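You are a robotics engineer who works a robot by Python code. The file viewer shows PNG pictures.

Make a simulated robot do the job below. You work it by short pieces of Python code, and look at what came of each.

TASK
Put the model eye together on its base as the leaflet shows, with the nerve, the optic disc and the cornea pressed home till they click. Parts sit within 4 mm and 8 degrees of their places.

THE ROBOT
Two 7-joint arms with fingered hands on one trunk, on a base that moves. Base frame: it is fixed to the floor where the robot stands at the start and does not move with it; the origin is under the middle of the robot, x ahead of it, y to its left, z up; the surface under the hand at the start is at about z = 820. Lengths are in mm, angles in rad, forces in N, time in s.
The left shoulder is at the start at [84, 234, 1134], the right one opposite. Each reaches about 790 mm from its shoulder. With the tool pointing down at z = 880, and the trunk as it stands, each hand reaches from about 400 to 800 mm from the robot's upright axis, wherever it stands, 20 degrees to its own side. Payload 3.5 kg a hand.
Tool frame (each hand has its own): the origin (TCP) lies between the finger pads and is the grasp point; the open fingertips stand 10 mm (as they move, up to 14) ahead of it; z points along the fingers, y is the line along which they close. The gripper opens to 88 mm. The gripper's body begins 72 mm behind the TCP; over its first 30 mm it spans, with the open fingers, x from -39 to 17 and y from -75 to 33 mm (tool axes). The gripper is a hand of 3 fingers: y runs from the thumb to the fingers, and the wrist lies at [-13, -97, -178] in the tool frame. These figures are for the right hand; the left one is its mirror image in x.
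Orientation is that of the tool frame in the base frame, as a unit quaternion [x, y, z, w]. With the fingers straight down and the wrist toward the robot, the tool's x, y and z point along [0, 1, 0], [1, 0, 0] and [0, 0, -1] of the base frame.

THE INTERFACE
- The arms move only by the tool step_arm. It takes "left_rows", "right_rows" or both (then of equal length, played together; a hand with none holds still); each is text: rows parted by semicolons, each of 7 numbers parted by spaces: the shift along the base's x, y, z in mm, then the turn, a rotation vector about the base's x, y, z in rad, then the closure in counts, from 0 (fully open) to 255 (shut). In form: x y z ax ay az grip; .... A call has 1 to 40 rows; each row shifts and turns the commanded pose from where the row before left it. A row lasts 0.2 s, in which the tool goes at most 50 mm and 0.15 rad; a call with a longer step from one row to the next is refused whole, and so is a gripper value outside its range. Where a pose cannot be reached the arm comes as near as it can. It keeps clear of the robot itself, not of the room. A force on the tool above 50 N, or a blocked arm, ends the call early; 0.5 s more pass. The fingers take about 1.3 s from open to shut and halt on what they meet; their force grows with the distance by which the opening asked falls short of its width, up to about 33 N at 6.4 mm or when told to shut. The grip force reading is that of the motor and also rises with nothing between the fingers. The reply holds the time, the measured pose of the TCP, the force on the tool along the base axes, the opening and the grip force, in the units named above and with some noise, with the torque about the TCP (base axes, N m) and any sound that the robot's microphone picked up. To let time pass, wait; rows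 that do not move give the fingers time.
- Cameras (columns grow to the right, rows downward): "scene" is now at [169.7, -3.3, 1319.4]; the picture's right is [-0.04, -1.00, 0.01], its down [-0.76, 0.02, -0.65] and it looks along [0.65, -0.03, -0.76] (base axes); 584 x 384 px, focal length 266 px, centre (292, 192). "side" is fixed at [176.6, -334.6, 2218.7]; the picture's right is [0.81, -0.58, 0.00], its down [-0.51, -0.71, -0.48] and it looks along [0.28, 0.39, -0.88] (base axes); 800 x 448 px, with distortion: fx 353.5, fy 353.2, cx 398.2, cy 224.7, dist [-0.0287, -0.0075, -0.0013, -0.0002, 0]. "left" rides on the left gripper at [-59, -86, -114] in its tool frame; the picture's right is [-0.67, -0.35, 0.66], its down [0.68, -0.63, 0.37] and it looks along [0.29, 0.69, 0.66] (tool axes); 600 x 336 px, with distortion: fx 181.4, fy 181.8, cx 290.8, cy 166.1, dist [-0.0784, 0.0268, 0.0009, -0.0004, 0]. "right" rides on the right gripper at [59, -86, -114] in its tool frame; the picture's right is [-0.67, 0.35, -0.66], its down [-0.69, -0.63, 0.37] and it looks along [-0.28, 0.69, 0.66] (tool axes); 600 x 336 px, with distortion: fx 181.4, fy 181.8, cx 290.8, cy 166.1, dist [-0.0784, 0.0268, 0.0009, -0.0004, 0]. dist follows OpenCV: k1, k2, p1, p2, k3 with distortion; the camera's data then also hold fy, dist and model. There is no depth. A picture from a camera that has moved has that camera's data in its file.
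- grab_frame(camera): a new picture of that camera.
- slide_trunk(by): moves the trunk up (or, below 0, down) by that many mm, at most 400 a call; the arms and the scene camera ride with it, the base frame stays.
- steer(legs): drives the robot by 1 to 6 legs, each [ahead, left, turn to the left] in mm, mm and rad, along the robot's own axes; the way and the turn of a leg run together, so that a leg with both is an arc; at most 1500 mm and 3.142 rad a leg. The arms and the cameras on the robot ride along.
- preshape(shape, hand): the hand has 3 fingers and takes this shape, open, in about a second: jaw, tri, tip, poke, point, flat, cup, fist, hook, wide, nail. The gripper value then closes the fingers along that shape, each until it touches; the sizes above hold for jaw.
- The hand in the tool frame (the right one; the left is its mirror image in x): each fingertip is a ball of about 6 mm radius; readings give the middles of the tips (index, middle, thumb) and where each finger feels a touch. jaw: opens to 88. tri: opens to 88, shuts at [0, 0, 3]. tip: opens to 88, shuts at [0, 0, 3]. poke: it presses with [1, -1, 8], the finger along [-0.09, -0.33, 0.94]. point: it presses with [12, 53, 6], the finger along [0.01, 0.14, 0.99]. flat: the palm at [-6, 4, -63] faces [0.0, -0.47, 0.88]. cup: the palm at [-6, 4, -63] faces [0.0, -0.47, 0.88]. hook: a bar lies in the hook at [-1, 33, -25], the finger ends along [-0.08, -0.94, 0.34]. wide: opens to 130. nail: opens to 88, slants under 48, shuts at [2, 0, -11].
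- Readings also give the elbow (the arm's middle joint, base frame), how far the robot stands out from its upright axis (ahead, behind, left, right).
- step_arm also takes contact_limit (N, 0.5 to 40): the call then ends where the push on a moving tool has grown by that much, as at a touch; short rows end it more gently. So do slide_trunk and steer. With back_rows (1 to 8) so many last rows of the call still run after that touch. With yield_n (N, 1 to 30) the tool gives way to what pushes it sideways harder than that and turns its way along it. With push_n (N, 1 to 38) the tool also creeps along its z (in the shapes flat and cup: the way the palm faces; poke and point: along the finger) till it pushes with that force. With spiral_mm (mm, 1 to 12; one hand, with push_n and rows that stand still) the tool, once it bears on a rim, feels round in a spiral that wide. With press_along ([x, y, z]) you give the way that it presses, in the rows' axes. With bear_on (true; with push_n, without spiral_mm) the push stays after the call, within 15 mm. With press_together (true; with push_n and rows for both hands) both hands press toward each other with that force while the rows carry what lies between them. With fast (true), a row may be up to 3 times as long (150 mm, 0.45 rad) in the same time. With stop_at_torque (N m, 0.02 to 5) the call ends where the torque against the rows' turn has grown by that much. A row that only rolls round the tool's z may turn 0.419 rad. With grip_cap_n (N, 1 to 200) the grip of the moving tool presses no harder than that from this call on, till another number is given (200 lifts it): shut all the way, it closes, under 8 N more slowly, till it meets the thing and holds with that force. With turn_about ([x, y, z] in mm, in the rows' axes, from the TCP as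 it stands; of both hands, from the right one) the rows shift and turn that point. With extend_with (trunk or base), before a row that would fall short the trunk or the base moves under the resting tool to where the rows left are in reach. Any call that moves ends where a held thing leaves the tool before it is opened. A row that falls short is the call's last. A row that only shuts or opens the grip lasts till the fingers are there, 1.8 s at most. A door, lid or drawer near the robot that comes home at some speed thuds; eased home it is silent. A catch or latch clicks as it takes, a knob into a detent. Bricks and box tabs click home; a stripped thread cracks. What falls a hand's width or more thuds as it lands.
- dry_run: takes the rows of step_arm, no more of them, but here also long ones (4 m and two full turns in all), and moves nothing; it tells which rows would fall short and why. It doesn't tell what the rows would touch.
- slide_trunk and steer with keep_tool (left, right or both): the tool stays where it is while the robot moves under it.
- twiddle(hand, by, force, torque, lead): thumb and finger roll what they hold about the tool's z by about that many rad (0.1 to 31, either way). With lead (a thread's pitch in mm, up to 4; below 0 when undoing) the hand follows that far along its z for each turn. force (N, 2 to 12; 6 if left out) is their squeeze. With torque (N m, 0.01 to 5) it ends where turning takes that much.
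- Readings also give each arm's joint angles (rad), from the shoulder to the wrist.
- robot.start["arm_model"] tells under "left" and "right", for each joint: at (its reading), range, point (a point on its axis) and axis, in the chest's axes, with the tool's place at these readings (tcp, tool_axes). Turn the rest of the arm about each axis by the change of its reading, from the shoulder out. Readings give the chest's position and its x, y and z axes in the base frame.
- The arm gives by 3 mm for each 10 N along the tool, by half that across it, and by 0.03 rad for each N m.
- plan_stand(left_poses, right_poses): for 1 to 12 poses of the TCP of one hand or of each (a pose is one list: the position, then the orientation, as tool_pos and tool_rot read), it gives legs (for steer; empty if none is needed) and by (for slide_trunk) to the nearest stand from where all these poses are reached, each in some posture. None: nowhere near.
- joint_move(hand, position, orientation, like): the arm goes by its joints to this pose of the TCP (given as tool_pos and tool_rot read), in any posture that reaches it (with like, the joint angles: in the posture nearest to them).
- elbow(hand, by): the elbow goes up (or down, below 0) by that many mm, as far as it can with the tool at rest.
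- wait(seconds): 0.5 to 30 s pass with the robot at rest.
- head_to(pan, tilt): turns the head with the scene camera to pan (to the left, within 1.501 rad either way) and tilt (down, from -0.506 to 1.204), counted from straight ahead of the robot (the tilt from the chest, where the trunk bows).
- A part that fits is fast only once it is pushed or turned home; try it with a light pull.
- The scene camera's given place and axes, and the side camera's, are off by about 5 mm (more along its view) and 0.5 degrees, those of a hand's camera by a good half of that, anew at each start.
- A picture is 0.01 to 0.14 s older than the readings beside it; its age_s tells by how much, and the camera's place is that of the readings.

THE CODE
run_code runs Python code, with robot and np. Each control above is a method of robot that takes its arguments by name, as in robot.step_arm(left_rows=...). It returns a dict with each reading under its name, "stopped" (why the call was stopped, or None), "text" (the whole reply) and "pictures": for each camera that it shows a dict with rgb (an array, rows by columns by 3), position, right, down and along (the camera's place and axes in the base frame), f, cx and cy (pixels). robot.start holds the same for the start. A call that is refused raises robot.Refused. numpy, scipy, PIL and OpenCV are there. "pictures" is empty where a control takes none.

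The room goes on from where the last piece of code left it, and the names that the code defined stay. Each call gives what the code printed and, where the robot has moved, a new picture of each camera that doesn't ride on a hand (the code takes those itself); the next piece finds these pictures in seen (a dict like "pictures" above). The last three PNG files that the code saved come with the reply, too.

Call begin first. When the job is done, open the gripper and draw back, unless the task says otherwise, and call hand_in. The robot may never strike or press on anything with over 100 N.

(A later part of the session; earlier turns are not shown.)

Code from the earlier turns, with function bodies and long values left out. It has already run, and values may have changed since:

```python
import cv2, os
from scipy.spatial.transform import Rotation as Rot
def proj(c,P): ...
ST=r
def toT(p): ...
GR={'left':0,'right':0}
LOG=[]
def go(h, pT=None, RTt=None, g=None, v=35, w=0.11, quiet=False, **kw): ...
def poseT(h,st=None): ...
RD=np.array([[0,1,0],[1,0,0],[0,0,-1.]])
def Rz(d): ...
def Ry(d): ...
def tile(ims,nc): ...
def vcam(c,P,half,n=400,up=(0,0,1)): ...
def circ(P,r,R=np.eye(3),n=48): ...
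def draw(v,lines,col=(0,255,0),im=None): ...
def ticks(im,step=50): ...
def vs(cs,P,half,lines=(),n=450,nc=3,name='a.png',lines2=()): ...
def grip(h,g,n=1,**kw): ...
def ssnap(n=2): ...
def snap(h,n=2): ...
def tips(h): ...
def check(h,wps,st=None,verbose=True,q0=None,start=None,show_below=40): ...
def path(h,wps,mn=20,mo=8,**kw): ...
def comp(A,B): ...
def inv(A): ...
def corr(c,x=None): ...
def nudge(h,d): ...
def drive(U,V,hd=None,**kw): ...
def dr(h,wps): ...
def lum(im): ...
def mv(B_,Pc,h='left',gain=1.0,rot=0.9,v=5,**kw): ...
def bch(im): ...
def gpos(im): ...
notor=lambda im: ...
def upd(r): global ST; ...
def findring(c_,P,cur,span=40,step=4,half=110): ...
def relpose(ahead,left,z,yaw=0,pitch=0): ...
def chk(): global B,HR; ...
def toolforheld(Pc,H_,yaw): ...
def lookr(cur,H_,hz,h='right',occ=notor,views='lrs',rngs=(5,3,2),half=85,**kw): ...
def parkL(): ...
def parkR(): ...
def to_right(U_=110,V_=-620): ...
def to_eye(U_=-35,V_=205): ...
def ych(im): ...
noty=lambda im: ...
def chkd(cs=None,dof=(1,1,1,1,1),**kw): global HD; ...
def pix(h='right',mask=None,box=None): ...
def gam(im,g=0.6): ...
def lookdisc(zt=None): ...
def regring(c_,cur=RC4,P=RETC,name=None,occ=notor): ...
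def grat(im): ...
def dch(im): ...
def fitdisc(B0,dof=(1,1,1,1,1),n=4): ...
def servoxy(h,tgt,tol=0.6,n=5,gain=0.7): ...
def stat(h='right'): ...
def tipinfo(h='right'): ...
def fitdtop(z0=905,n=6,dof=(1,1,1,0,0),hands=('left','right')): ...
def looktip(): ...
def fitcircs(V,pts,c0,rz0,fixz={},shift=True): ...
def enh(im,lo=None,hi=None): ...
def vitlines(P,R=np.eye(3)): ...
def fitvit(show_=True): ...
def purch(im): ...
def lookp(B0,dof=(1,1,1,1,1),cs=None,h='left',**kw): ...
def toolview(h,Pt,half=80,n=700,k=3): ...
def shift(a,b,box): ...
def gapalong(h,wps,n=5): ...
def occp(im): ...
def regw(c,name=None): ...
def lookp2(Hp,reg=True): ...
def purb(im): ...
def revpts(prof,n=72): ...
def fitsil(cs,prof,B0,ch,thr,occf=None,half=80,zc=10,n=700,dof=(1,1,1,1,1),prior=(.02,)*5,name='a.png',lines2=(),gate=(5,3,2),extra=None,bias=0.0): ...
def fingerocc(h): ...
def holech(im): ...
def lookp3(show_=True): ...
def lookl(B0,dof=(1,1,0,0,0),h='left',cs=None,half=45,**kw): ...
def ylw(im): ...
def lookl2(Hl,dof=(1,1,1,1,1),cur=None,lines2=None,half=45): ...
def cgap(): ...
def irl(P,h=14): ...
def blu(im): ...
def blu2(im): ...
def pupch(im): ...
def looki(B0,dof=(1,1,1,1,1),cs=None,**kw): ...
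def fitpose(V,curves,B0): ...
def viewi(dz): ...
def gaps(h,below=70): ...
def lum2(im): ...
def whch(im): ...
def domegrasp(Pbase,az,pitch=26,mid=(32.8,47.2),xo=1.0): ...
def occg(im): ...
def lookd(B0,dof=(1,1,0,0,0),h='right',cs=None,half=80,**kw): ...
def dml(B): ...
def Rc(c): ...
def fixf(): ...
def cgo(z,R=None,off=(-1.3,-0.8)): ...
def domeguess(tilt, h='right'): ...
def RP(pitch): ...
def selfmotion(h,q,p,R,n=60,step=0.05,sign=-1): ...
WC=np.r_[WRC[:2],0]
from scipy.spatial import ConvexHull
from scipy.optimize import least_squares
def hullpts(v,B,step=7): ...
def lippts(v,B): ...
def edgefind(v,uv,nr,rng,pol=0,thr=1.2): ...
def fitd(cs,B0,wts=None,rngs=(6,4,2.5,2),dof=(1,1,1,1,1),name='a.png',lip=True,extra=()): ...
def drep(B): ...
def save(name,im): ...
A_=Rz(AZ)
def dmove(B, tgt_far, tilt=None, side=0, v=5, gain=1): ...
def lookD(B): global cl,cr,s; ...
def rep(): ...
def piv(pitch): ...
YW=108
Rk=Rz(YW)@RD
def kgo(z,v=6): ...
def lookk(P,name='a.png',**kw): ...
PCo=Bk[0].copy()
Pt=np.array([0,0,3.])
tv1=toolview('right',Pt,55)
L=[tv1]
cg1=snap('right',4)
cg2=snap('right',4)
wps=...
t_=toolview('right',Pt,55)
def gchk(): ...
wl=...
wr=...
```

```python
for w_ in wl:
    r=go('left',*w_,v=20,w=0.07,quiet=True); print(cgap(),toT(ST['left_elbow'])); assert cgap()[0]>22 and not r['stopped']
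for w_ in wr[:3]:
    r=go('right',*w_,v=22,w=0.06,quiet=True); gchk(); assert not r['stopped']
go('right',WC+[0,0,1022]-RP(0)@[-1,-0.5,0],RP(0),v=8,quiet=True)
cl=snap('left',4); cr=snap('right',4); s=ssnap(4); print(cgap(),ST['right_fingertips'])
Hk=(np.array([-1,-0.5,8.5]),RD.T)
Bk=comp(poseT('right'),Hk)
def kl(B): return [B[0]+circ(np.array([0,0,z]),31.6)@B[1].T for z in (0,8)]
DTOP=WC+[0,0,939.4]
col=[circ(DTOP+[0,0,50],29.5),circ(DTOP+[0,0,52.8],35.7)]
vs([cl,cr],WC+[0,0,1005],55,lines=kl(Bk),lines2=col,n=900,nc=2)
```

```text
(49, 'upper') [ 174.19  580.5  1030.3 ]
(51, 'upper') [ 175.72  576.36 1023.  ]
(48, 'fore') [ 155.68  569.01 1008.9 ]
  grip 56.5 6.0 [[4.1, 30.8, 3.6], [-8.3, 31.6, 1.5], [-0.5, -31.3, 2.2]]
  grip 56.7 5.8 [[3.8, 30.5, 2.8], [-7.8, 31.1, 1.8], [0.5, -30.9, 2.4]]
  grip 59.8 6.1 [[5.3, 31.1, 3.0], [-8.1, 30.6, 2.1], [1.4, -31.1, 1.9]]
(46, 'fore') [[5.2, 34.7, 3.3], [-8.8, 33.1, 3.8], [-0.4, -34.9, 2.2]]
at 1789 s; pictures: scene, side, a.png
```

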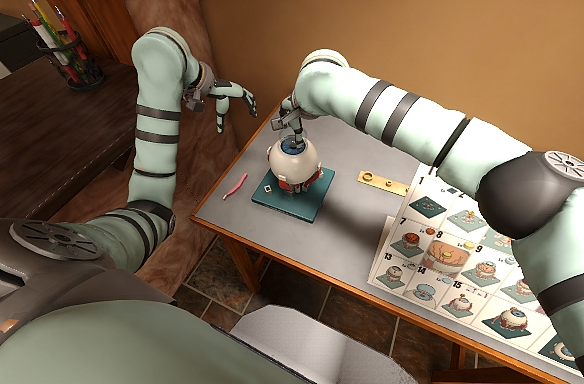

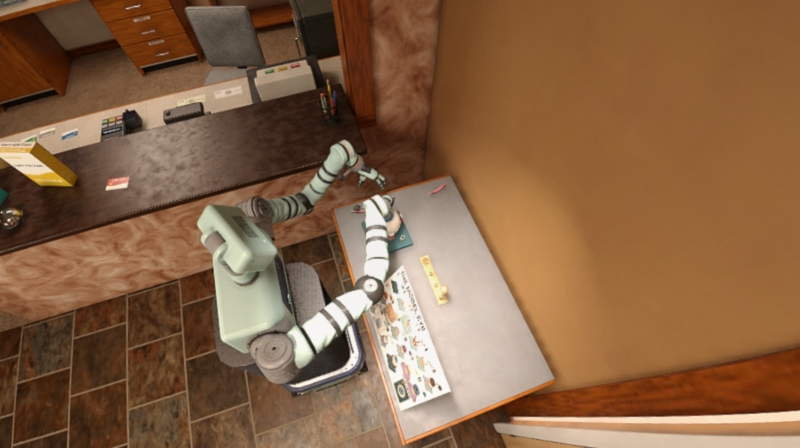

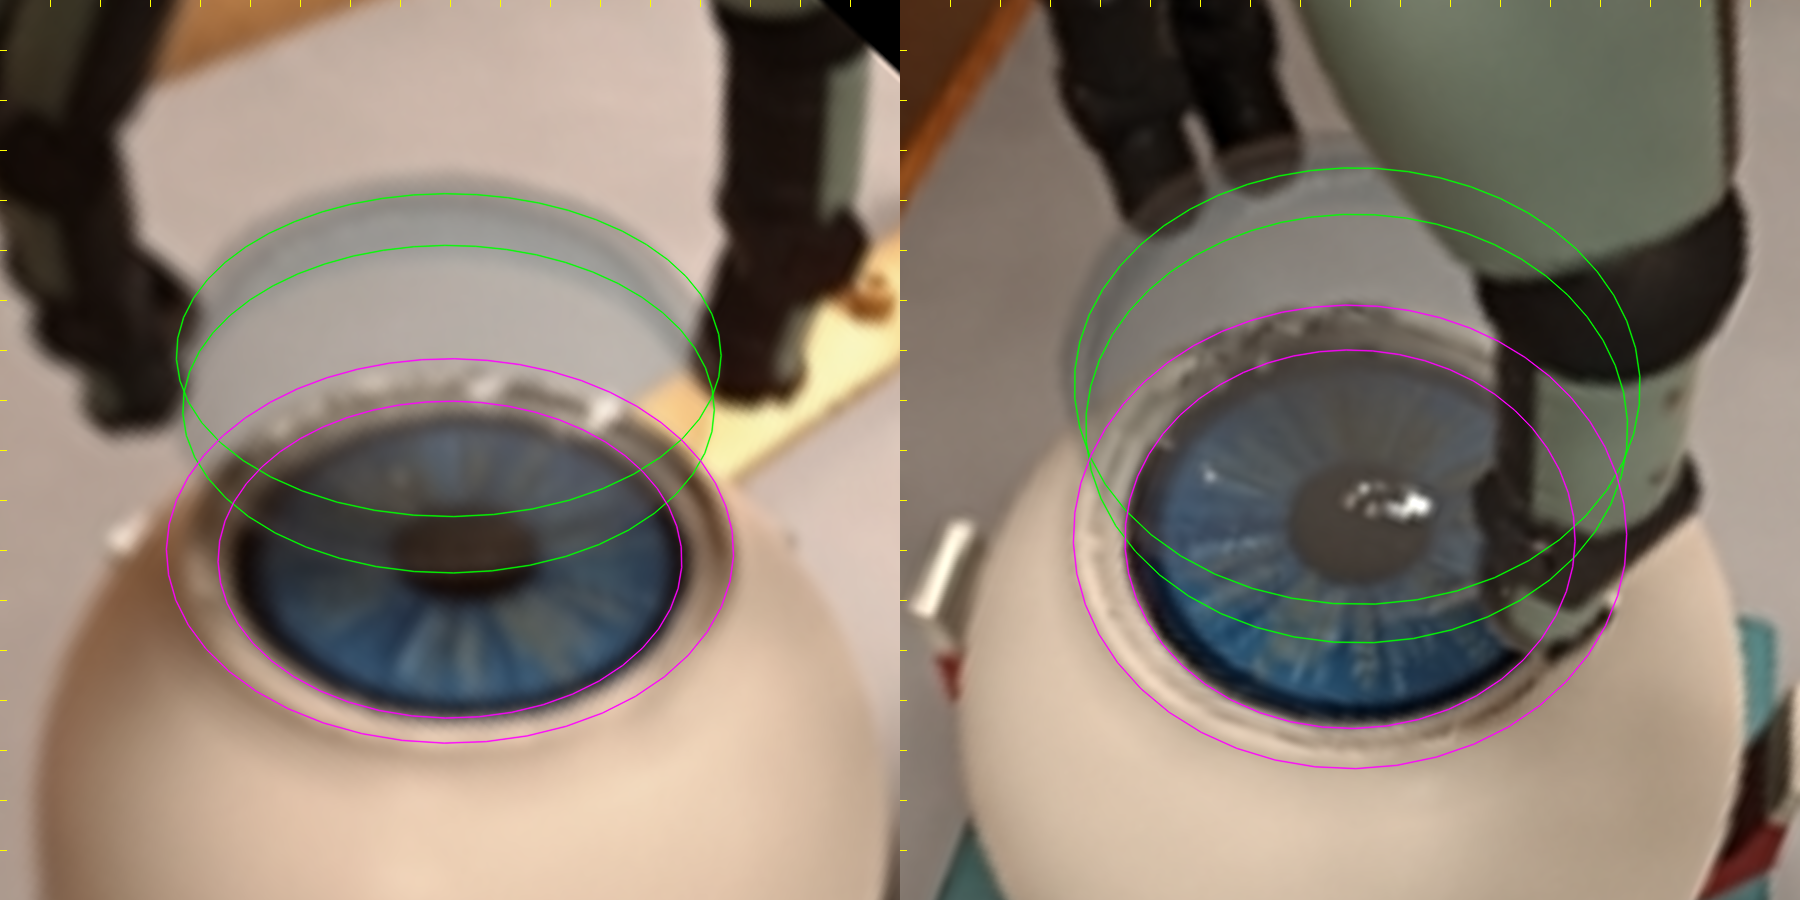

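```python
def kprof(hs=8,ht=17,r=31.6):
    Rs=(r**2+(ht-hs)**2)/(2*(ht-hs))
    return [(r,0),(r,hs)]+[(rr,ht-Rs+np.sqrt(Rs**2-rr**2)) for rr in (29,26,22,17,10)]
def sil(v,B,M):
    uv=proj(v,B[0]+M@B[1].T); idx=ConvexHull(uv).vertices; t=uv[np.roll(idx,-1)]-uv[np.roll(idx,1)]
    n_=np.c_[t[:,1],-t[:,0]]; n_/=np.linalg.norm(n_,axis=1)[:,None]; n_*=np.sign(((uv[idx]-uv.mean(0))*n_).sum(1))[:,None]
    return uv[idx],n_,idx
def reglip(c,P=None,show=False):
    P=DTOP if P is None else P
    v=vcam(corr(c),P+[0,0,58],50,800); x=np.zeros(2)
    a=np.linspace(0,2*np.pi,90,endpoint=False); M=np.c_[29.3*np.cos(a),29.3*np.sin(a),np.full(90,49.5)]
    for rg in (3,2,1.2):
        sh=x[0]*v['right']+x[1]*v['down']; uv=proj(v,P+sh+M); t=np.roll(uv,-1,0)-np.roll(uv,1,0); n_=np.c_[t[:,1],-t[:,0]]; n_/=np.linalg.norm(n_,axis=1)[:,None]; n_*=np.sign(((uv-uv.mean(0))*n_).sum(1))[:,None]
        e,ok=edgefind(v,uv,n_,rg*8,1,thr=1.0)
        x=least_squares(lambda x:((proj(v,P+x[0]*v['right']+x[1]*v['down']+M[ok])-e[ok])*n_[ok]).sum(1)/8,x,loss='cauchy',f_scale=0.3).x
    sh=x[0]*v['right']+x[1]*v['down']; print('  ',c['hand'],'lip seen off by',x.round(2))
    v['position']=v['position']-sh; v['lipe']=e[ok]; return v
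def fitk(V,B0,hs=8,ht=17,free=(1,1,1,1,1,0,0),rngs=(3,2,1.2),name='a.png',thr=0.12):
    y=np.r_[0,0,0,0,0,hs,ht].astype(float); free=np.array(free,bool); y0=y.copy()
    def mk(y): return (B0[0]+y[:3],Rot.from_rotvec([y[3]/30,y[4]/30,0]).as_matrix()@B0[1]),revpts(kprof(y[5],y[6]),90)
    for rg in rngs:
        B,M=mk(y); D=[]
        for v in V:
            if 'lab2' not in v:
                v['lab']=cv2.GaussianBlur(cv2.cvtColor(v['rgb'].astype(np.float32)/255,cv2.COLOR_RGB2LAB),(0,0),3)*[1.5,5,5]; v['lab2']=1
                dark=(lum(v['rgb'])<0.16).astype(np.uint8); dark=cv2.erode(dark,np.ones((25,25))); v['bad']=v['bad']|cv2.dilate(dark,np.ones((61,61)))
            uv,nr,idx=sil(v,B,M); e,ok=edgefind(v,uv,nr,rg*8,0,thr=thr); D.append((v,idx[ok],nr[ok],e[ok]))
        def rs(x):
            z=y.copy(); z[free]=x; B,M=mk(z); return np.r_[np.concatenate([((proj(v,B[0]+M[i]@B[1].T)-e)*n_).sum(1)/8 for v,i,n_,e in D]),0.15*(z-y0)]
        s_=least_squares(rs,y[free],loss='cauchy',f_scale=0.3); y[free]=s_.x
    B,M=mk(y); ims=[]
    for v,i,n_,e in D:
        im=np.ascontiguousarray(draw(v,col,(255,0,255),draw(v,kl(B)[:1],im=v['rgb'].copy()))); uv,_,_=sil(v,B,M); cv2.polylines(im,[uv.round().astype(np.int32)],True,(255,255,0),1)
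        for q_ in e: cv2.circle(im,(int(q_[0]),int(q_[1])),2,(255,0,0),-1)
        ims.append(ticks(im))
    if name: save(name,tile(ims,len(ims)))
    H=comp(inv(poseT('right')),B)
    print('cornea x,y,h',A_.T@(B[0]-DTOP),'axis deg',np.degrees(A_.T@B[1][:,2])[:2],'hs,ht',y[5:],'med %.2f'%np.median(np.abs(s_.fun)),'in tool',H[0]); return B
V=[reglip(cl),reglip(cr)]
Bk=fitk(V,(Bk[0]+[0,0,2],Bk[1]),free=(1,1,1,1,1,1,1))
```

```text
left lip seen off by [1.18 0.41]
   right lip seen off by [-0.12 -0.52]
cornea x,y,h [ 1.96 -0.95 75.29] axis deg [-0.77  2.42] hs,ht [ 8.39 17.  ] med 0.15 in tool [-0.92  1.31  7.21]
at 1789 s; pictures: a.png
```

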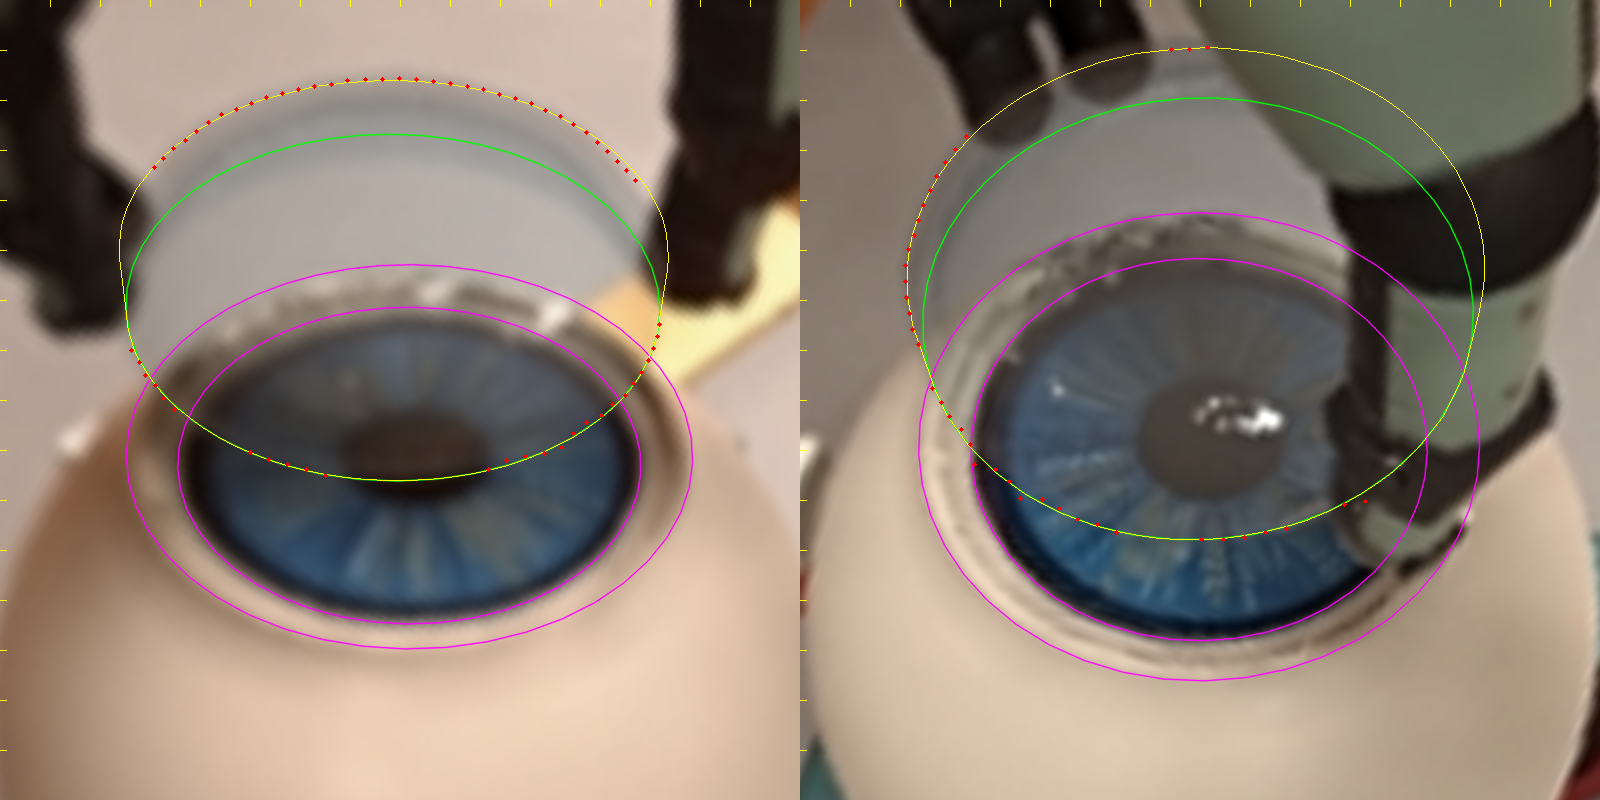

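```python
def lookK(B,**kw):
    global cl,cr
    cl=snap('left',4); cr=snap('right',4)
    print('TCP',A_.T@(poseT('right')[0]-DTOP),'F',A_.T@toT(ST['right_mean force'] if 'right_mean force' in ST else ST['right_contact_force']),ST.get('right_touch'),ST['right_opening'])
    return fitk([reglip(cl),reglip(cr)],B,hs=8.4,**kw)
B1=mv(Bk,DTOP+[0,0,64],h='right',v=4); Bk=lookK(B1)
B1=mv(Bk,DTOP+[0,0,59],h='right',v=3,rot=0.6); Bk=lookK(B1)
```

```text
TCP [-0.51  0.6  70.4 ] F [-0.76  0.68  0.5 ] [[4.4, 30.9, 3.5], [-8.0, 31.1, 2.5], [0.1, -31.1, 1.4]] 59.8
   left lip seen off by [1.49 0.52]
   right lip seen off by [-0.69 -0.84]
cornea x,y,h [-0.88 -0.4  62.98] axis deg [-1.98  1.33] hs,ht [ 8.4 17. ] med 0.20 in tool [-1.31 -0.31  7.38]
TCP [-0.61  0.43 67.7 ] F [ 0.19 -0.46 -0.4 ] [[4.9, 31.7, 3.2], [-8.7, 31.1, 1.8], [0.1, -30.4, 2.2]] 59.8
   left lip seen off by [1.12 0.61]
   right lip seen off by [-0.32 -1.53]
cornea x,y,h [-0.25 -1.44 56.28] axis deg [-0.42  7.67] hs,ht [ 8.4 17. ] med 0.15 in tool [-2.52  0.71 11.28]
at 1791 s; pictures: scene, side, a.png
```

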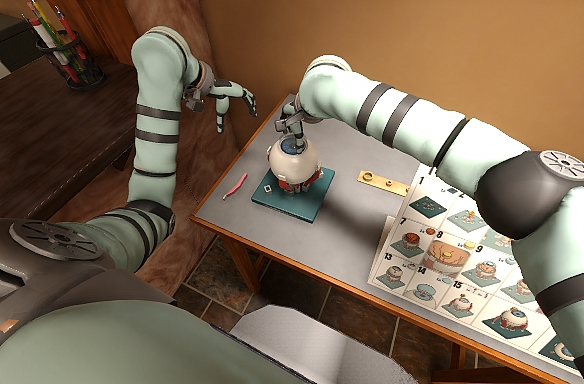

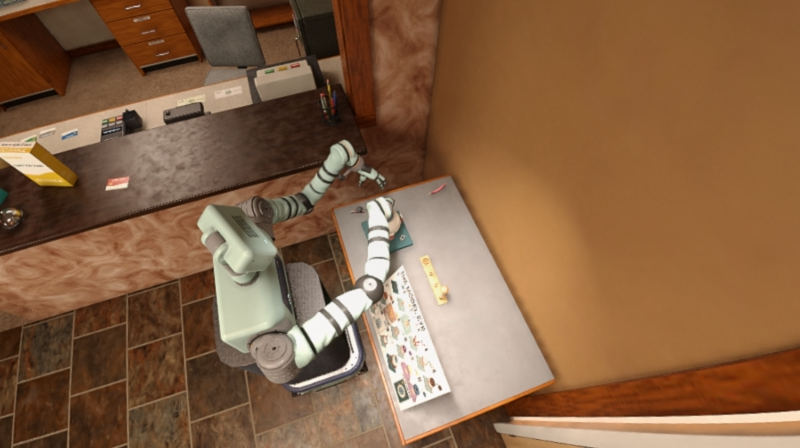

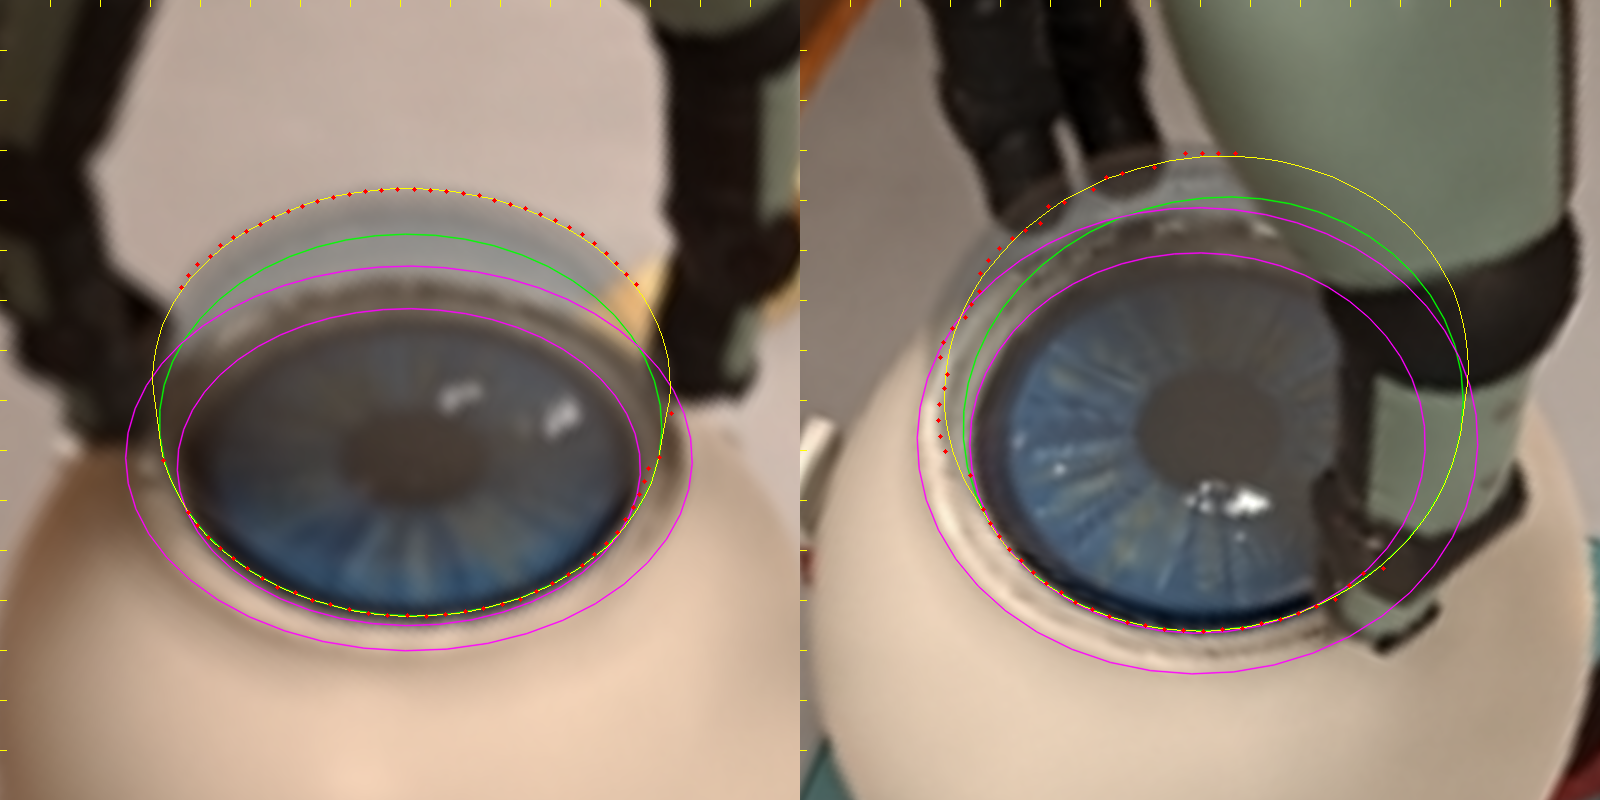

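```python
_sil=sil
def sil(v,B,M):
    uv,n_,idx=_sil(v,B,M); k=n_[:,1]<UPL; return uv[k],n_[k],idx[k]
UPL=0.05
Hk=comp(inv(poseT('right')),B1); Hk=(np.array([-1.2,0.3,7.3]),Hk[1])
Bk=lookK(comp(poseT('right'),Hk),free=(1,1,0,0,0,0,0),rngs=(2,1.2,1))
Bk=lookK(comp(poseT('right'),Hk),free=(1,1,1,0,0,0,0),rngs=(2,1.2,1))
```

```text
TCP [-0.61  0.43 67.7 ] F [ 0.19 -0.46 -0.4 ] [[4.9, 31.7, 3.2], [-8.7, 31.1, 1.8], [0.1, -30.4, 2.2]] 59.8
   left lip seen off by [1.13 0.58]
   right lip seen off by [-0.31 -1.54]
cornea x,y,h [-0.81  0.7  60.34] axis deg [-0.69  0.49] hs,ht [ 8.4 17. ] med 0.08 in tool [-0.15  0.04  7.37]
TCP [-0.61  0.43 67.7 ] F [ 0.19 -0.46 -0.4 ] [[4.9, 31.7, 3.2], [-8.7, 31.1, 1.8], [0.1, -30.4, 2.2]] 59.8
   left lip seen off by [1.12 0.67]
   right lip seen off by [-0.3  -1.53]
cornea x,y,h [-0.46  0.46 60.11] axis deg [-0.69  0.49] hs,ht [ 8.4 17. ] med 0.09 in tool [-0.4   0.4   7.57]
at 1791 s; pictures: a.png
```

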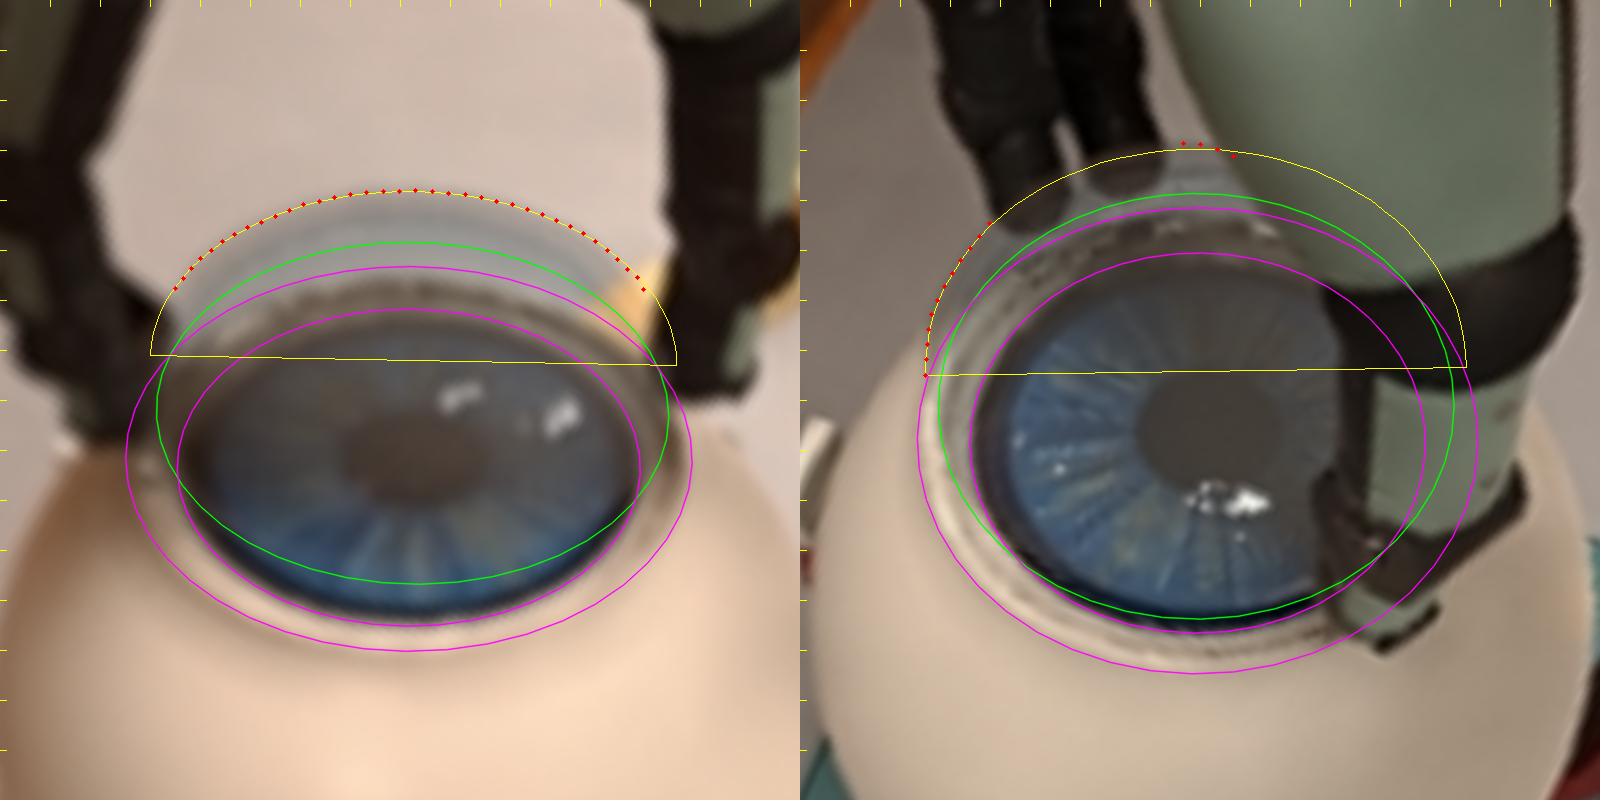

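```python
for i in range(8):
    nudge('right',A_@([0.3,-0.2,-1.3] if i==0 else [0,0,-1.3 if i<3 else -0.9])); F=A_.T@toT(ST['right_mean force']); print(A_.T@(poseT('right')[0]-DTOP),F,ST.get('right_touch'))
    if F[2]>0.9: break
Bk=lookK(comp(poseT('right'),Hk),free=(1,1,1,0,0,0,0),rngs=(2,1.2,1))
```

```text
[ 0.71  0.7  65.7 ] [0.12 0.84 0.22] [[4.7, 30.8, 3.1], [-8.4, 31.0, 1.9], [-0.5, -30.9, 2.4]]
[-0.14  0.04 63.7 ] [-0.17 -0.2   0.03] [[5.1, 31.3, 2.7], [-7.8, 30.9, 1.9], [0.2, -31.3, 2.1]]
[-0.12 -0.32 63.  ] [-0.22  0.53 -0.43] [[4.4, 30.7, 3.1], [-7.6, 30.7, 1.6], [0.8, -31.1, 2.1]]
[ 1.11  0.59 62.4 ] [ 0.13 -0.29 -0.17] [[4.9, 31.1, 2.9], [-8.7, 31.1, 3.0], [-0.5, -30.9, 1.7]]
[-0.27  0.81 62.  ] [0.41 0.41 0.69] [[5.4, 30.8, 2.5], [-7.0, 31.4, 3.9], [-0.1, -30.8, 2.1]]
[-0.33  0.5  61.5 ] [0.4  0.49 0.83] [[4.8, 30.8, 3.1], [-7.7, 32.3, 4.8], [-0.2, -31.1, 2.1]]
[ 0.14  0.92 59.5 ] [0.29 0.22 2.28] [[5.5, 32.0, 3.7], [-7.4, 31.8, 4.4], [1.1, -31.5, 2.9]]
TCP [ 0.14  0.92 59.5 ] F [0.29 0.22 2.28] [[5.5, 32.0, 3.7], [-7.4, 31.8, 4.4], [1.1, -31.5, 2.9]] 55.4
   left lip seen off by [1.84 0.89]
   right lip seen off by [-0.26 -0.22]
cornea x,y,h [ 0.11 -1.29 51.81] axis deg [-0.95  0.48] hs,ht [ 8.4 17. ] med 0.08 in tool [-2.65  0.18  7.55]
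at 1796 s; pictures: scene, side, a.png
```

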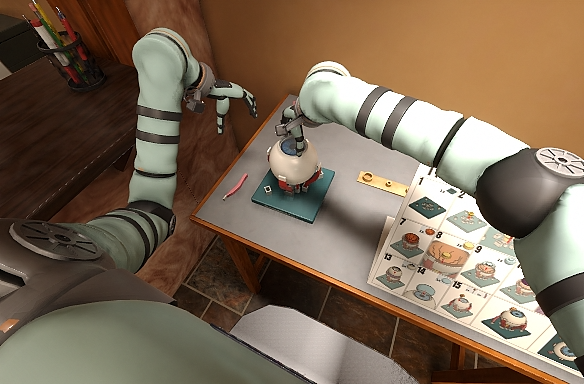

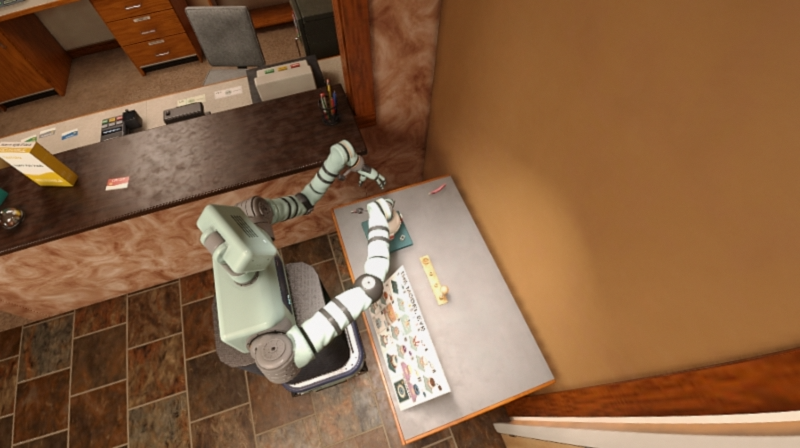

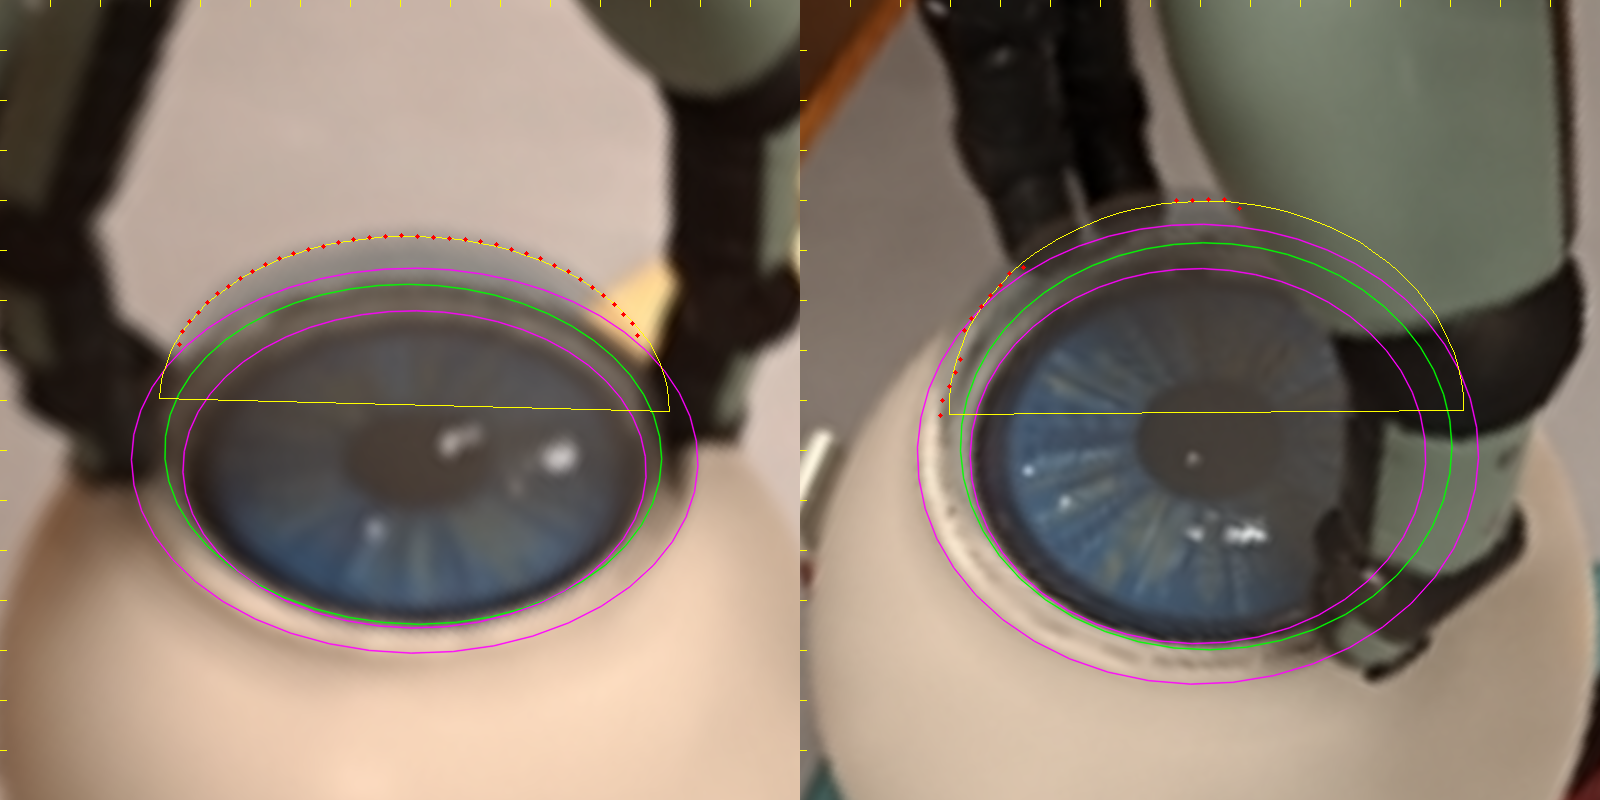

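```python
nudge('right',A_@[0,0.3,1.0]); print(A_.T@(poseT('right')[0]-DTOP),A_.T@toT(ST['right_mean force']),ST.get('right_touch'))
grip('right',50,2); print(ST['right_opening'],ST.get('right_touch'))
p,R=poseT('right'); go('right',p+[0,0,35],R,v=8,quiet=True)
Bk=lookK((DTOP+[0,0,51.5],np.eye(3)),free=(1,1,1,0,0,0,0),rngs=(2,1.2,1))
vs([cl,cr],WC+[0,0,995],45,n=900,nc=2,name='b.png')
```

```text
[ 0.21  1.23 59.8 ] [ 0.54 -0.42  0.97] [[5.9, 30.3, 2.5], [-6.4, 33.1, 4.7], [1.2, -30.8, 2.5]]
67.9 None
TCP [ 0.88  0.6  95.5 ] F [-0.71  0.76 -0.3 ] None 67.9
   left lip seen off by [2.1  1.24]
   right lip seen off by [-0.24  0.75]
cornea x,y,h [ 0.45 -0.22 51.51] axis deg [0. 0.] hs,ht [ 8.4 17. ] med 0.15 in tool [-3.41  1.05 43.86]
at 1800 s; pictures: scene, side, a.png, b.png
```

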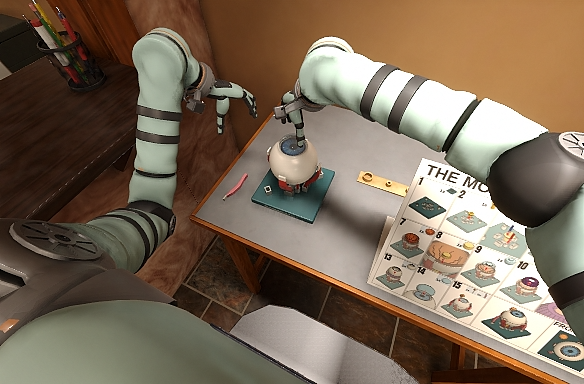

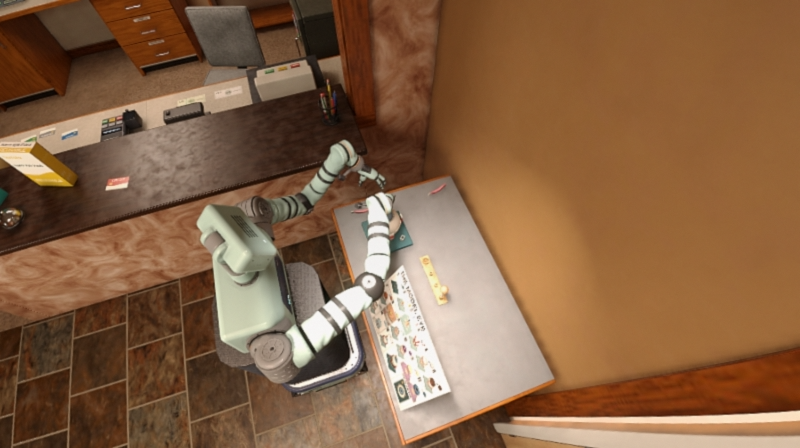

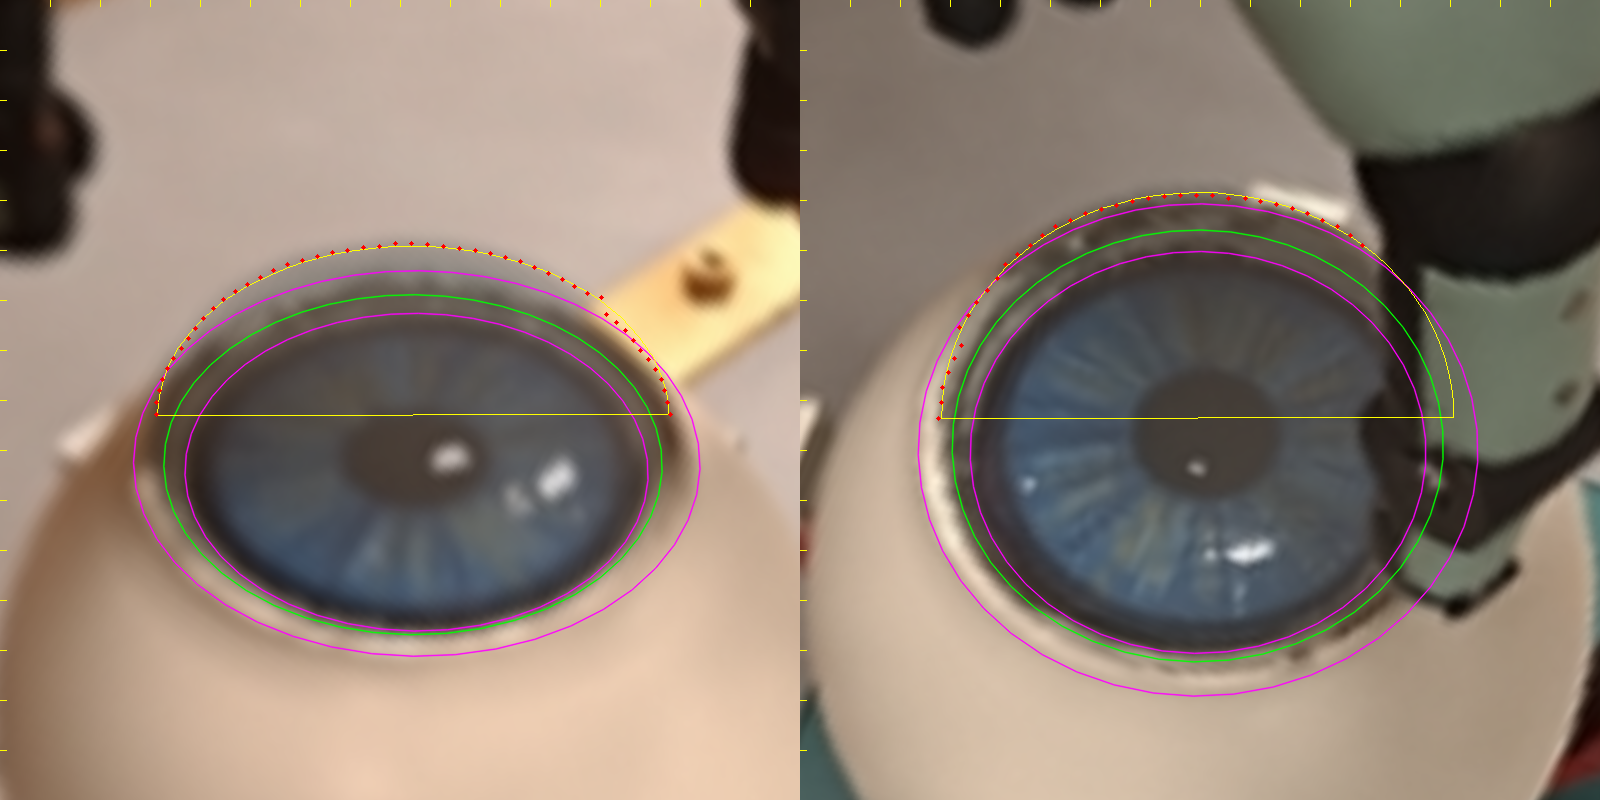

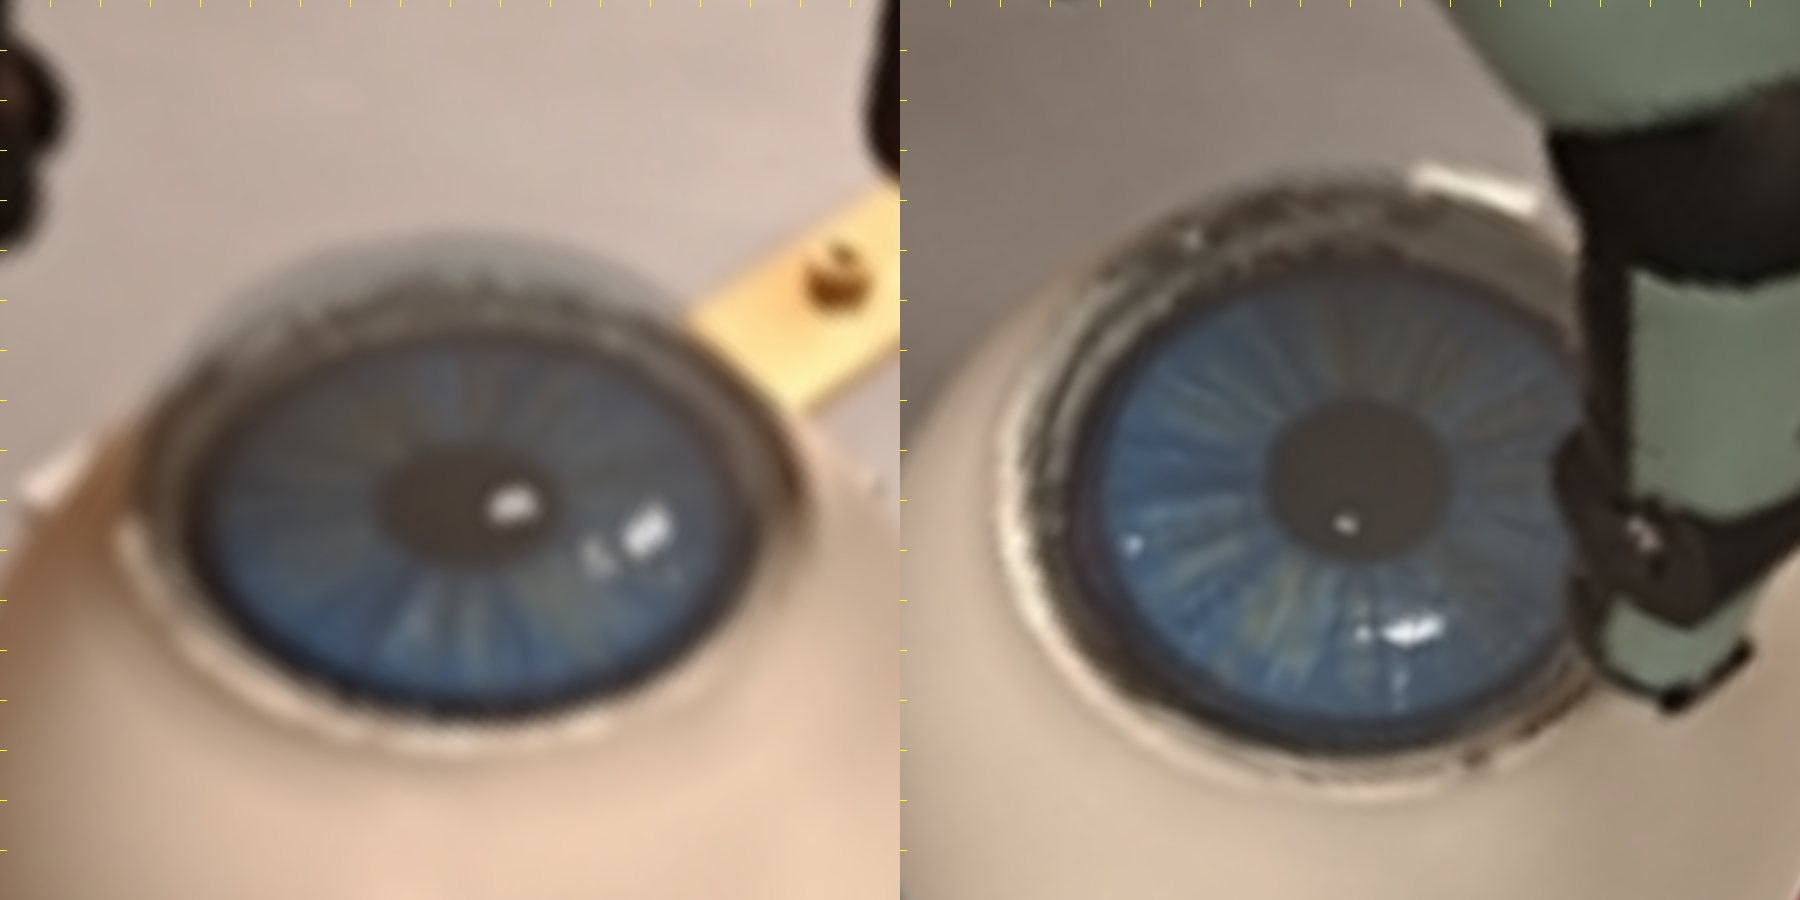

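```python
p,R=poseT('right'); go('right',p+[0,0,20],RP(0),v=10,quiet=True)
upd(robot.preshape(shape='poke',hand='right')); GR['right']=0; print(ST['right_fingertips'],ST['right_opening'])
tp=np.array(ST['right_fingertips'][0]); Rq=RP(0)
go('right',DTOP+[0,0,88]-Rq@[tp[0],tp[1],0],Rq,v=8,quiet=True)
cl=snap('left',4); cr=snap('right',4)
print([(A_.T@(t-DTOP)).round(1) for t in tips('right')])
V=[reglip(cl),reglip(cr)]
save('a.png',tile([ticks(draw(v,[circ(DTOP+[0,0,68],3),np.array([DTOP+[0,0,68],DTOP+[0,0,85]])],(255,0,255),draw(v,[circ(tips('right')[0],6)],im=v['rgb'].copy()))) for v in V],2))
```

```text
[[2.1, 4.8, 4.6], [-7.0, -2.4, -35.5], [9.6, 1.6, -31.4]] 0.1
[array([-6.2,  2.2, 84.6]), array([ -8.8,  -6.5, 126.9]), array([ -8.4,   4.6, 123.8])]
   left lip seen off by [2.16 1.3 ]
   right lip seen off by [-0.55  0.47]
at 1804 s; pictures: scene, side, a.png
```

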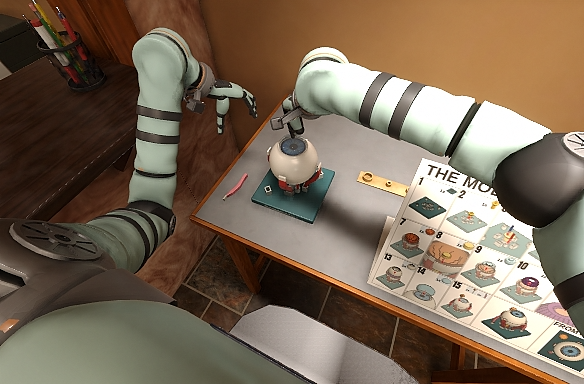

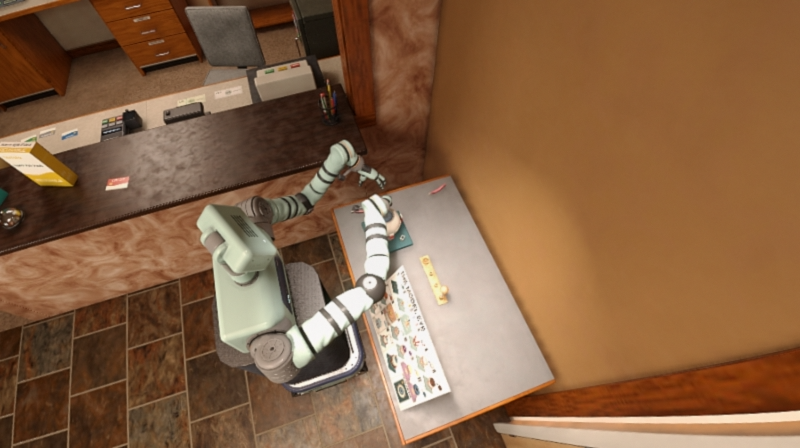

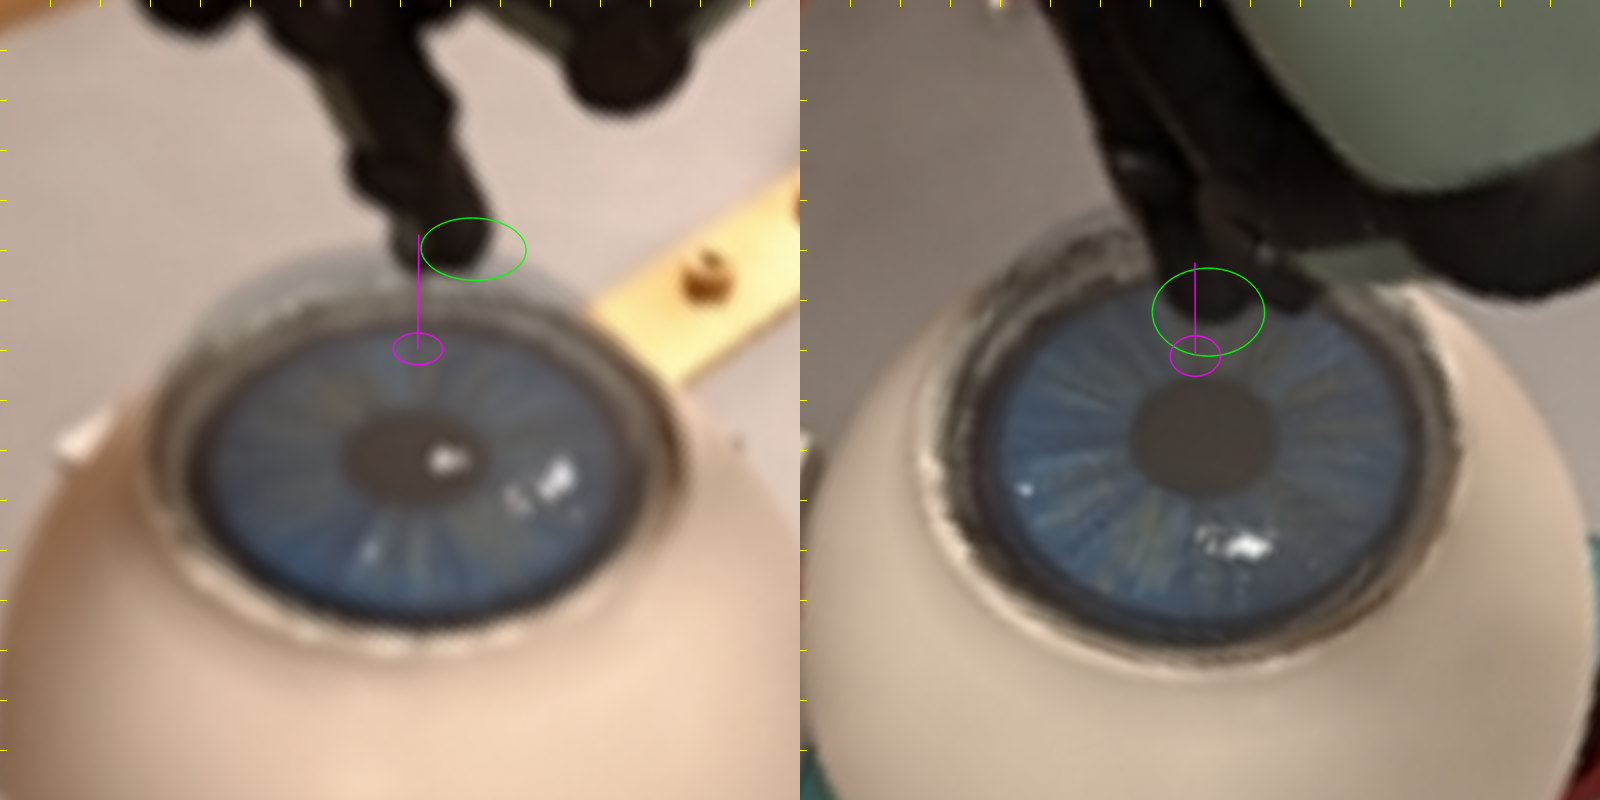

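```python
nudge('right',A_@[3.5,-1,-4]); print(ST['right_fingertips'])
n0=len(LOG); clicked=False
for i in range(26):
    nudge('right',[0,0,-1.0]); F=A_.T@toT(ST['right_mean force']); print(A_.T@(poseT('right')[0]-DTOP),F,ST.get('right_touch'),ST['right_fingertips'][0])
    if any('heard' in l for l in LOG[n0:]): clicked=True; break
    if F[2]>20 or np.hypot(*F[:2])>6: break
print(clicked)
cl=snap('left',4); cr=snap('right',4)
vs([cl,cr],WC+[0,0,995],55,n=800,nc=2)
```

```text
[[1.9, -0.2, 3.9], [-7.0, -3.1, -38.3], [4.1, -2.7, -35.3]]
[-1.35 -2.03 82.3 ] [ 0.05 -0.32 -0.18] None [1.9, -0.2, 3.9]
[-0.22 -1.3  81.6 ] [-0.29 -0.2   0.4 ] None [1.9, -0.2, 3.9]
[-1.   -2.24 80.7 ] [ 0.4  -0.03  0.2 ] None [1.9, -0.2, 3.9]
HEARD snap at 1807.0
[-1.27 -2.31 78.9 ] [0.11 0.17 2.25] [[3.7, 2.1, 8.8], None, None] [1.7, 0.0, 1.1]
True
at 1807 s; pictures: scene, side, a.png
```

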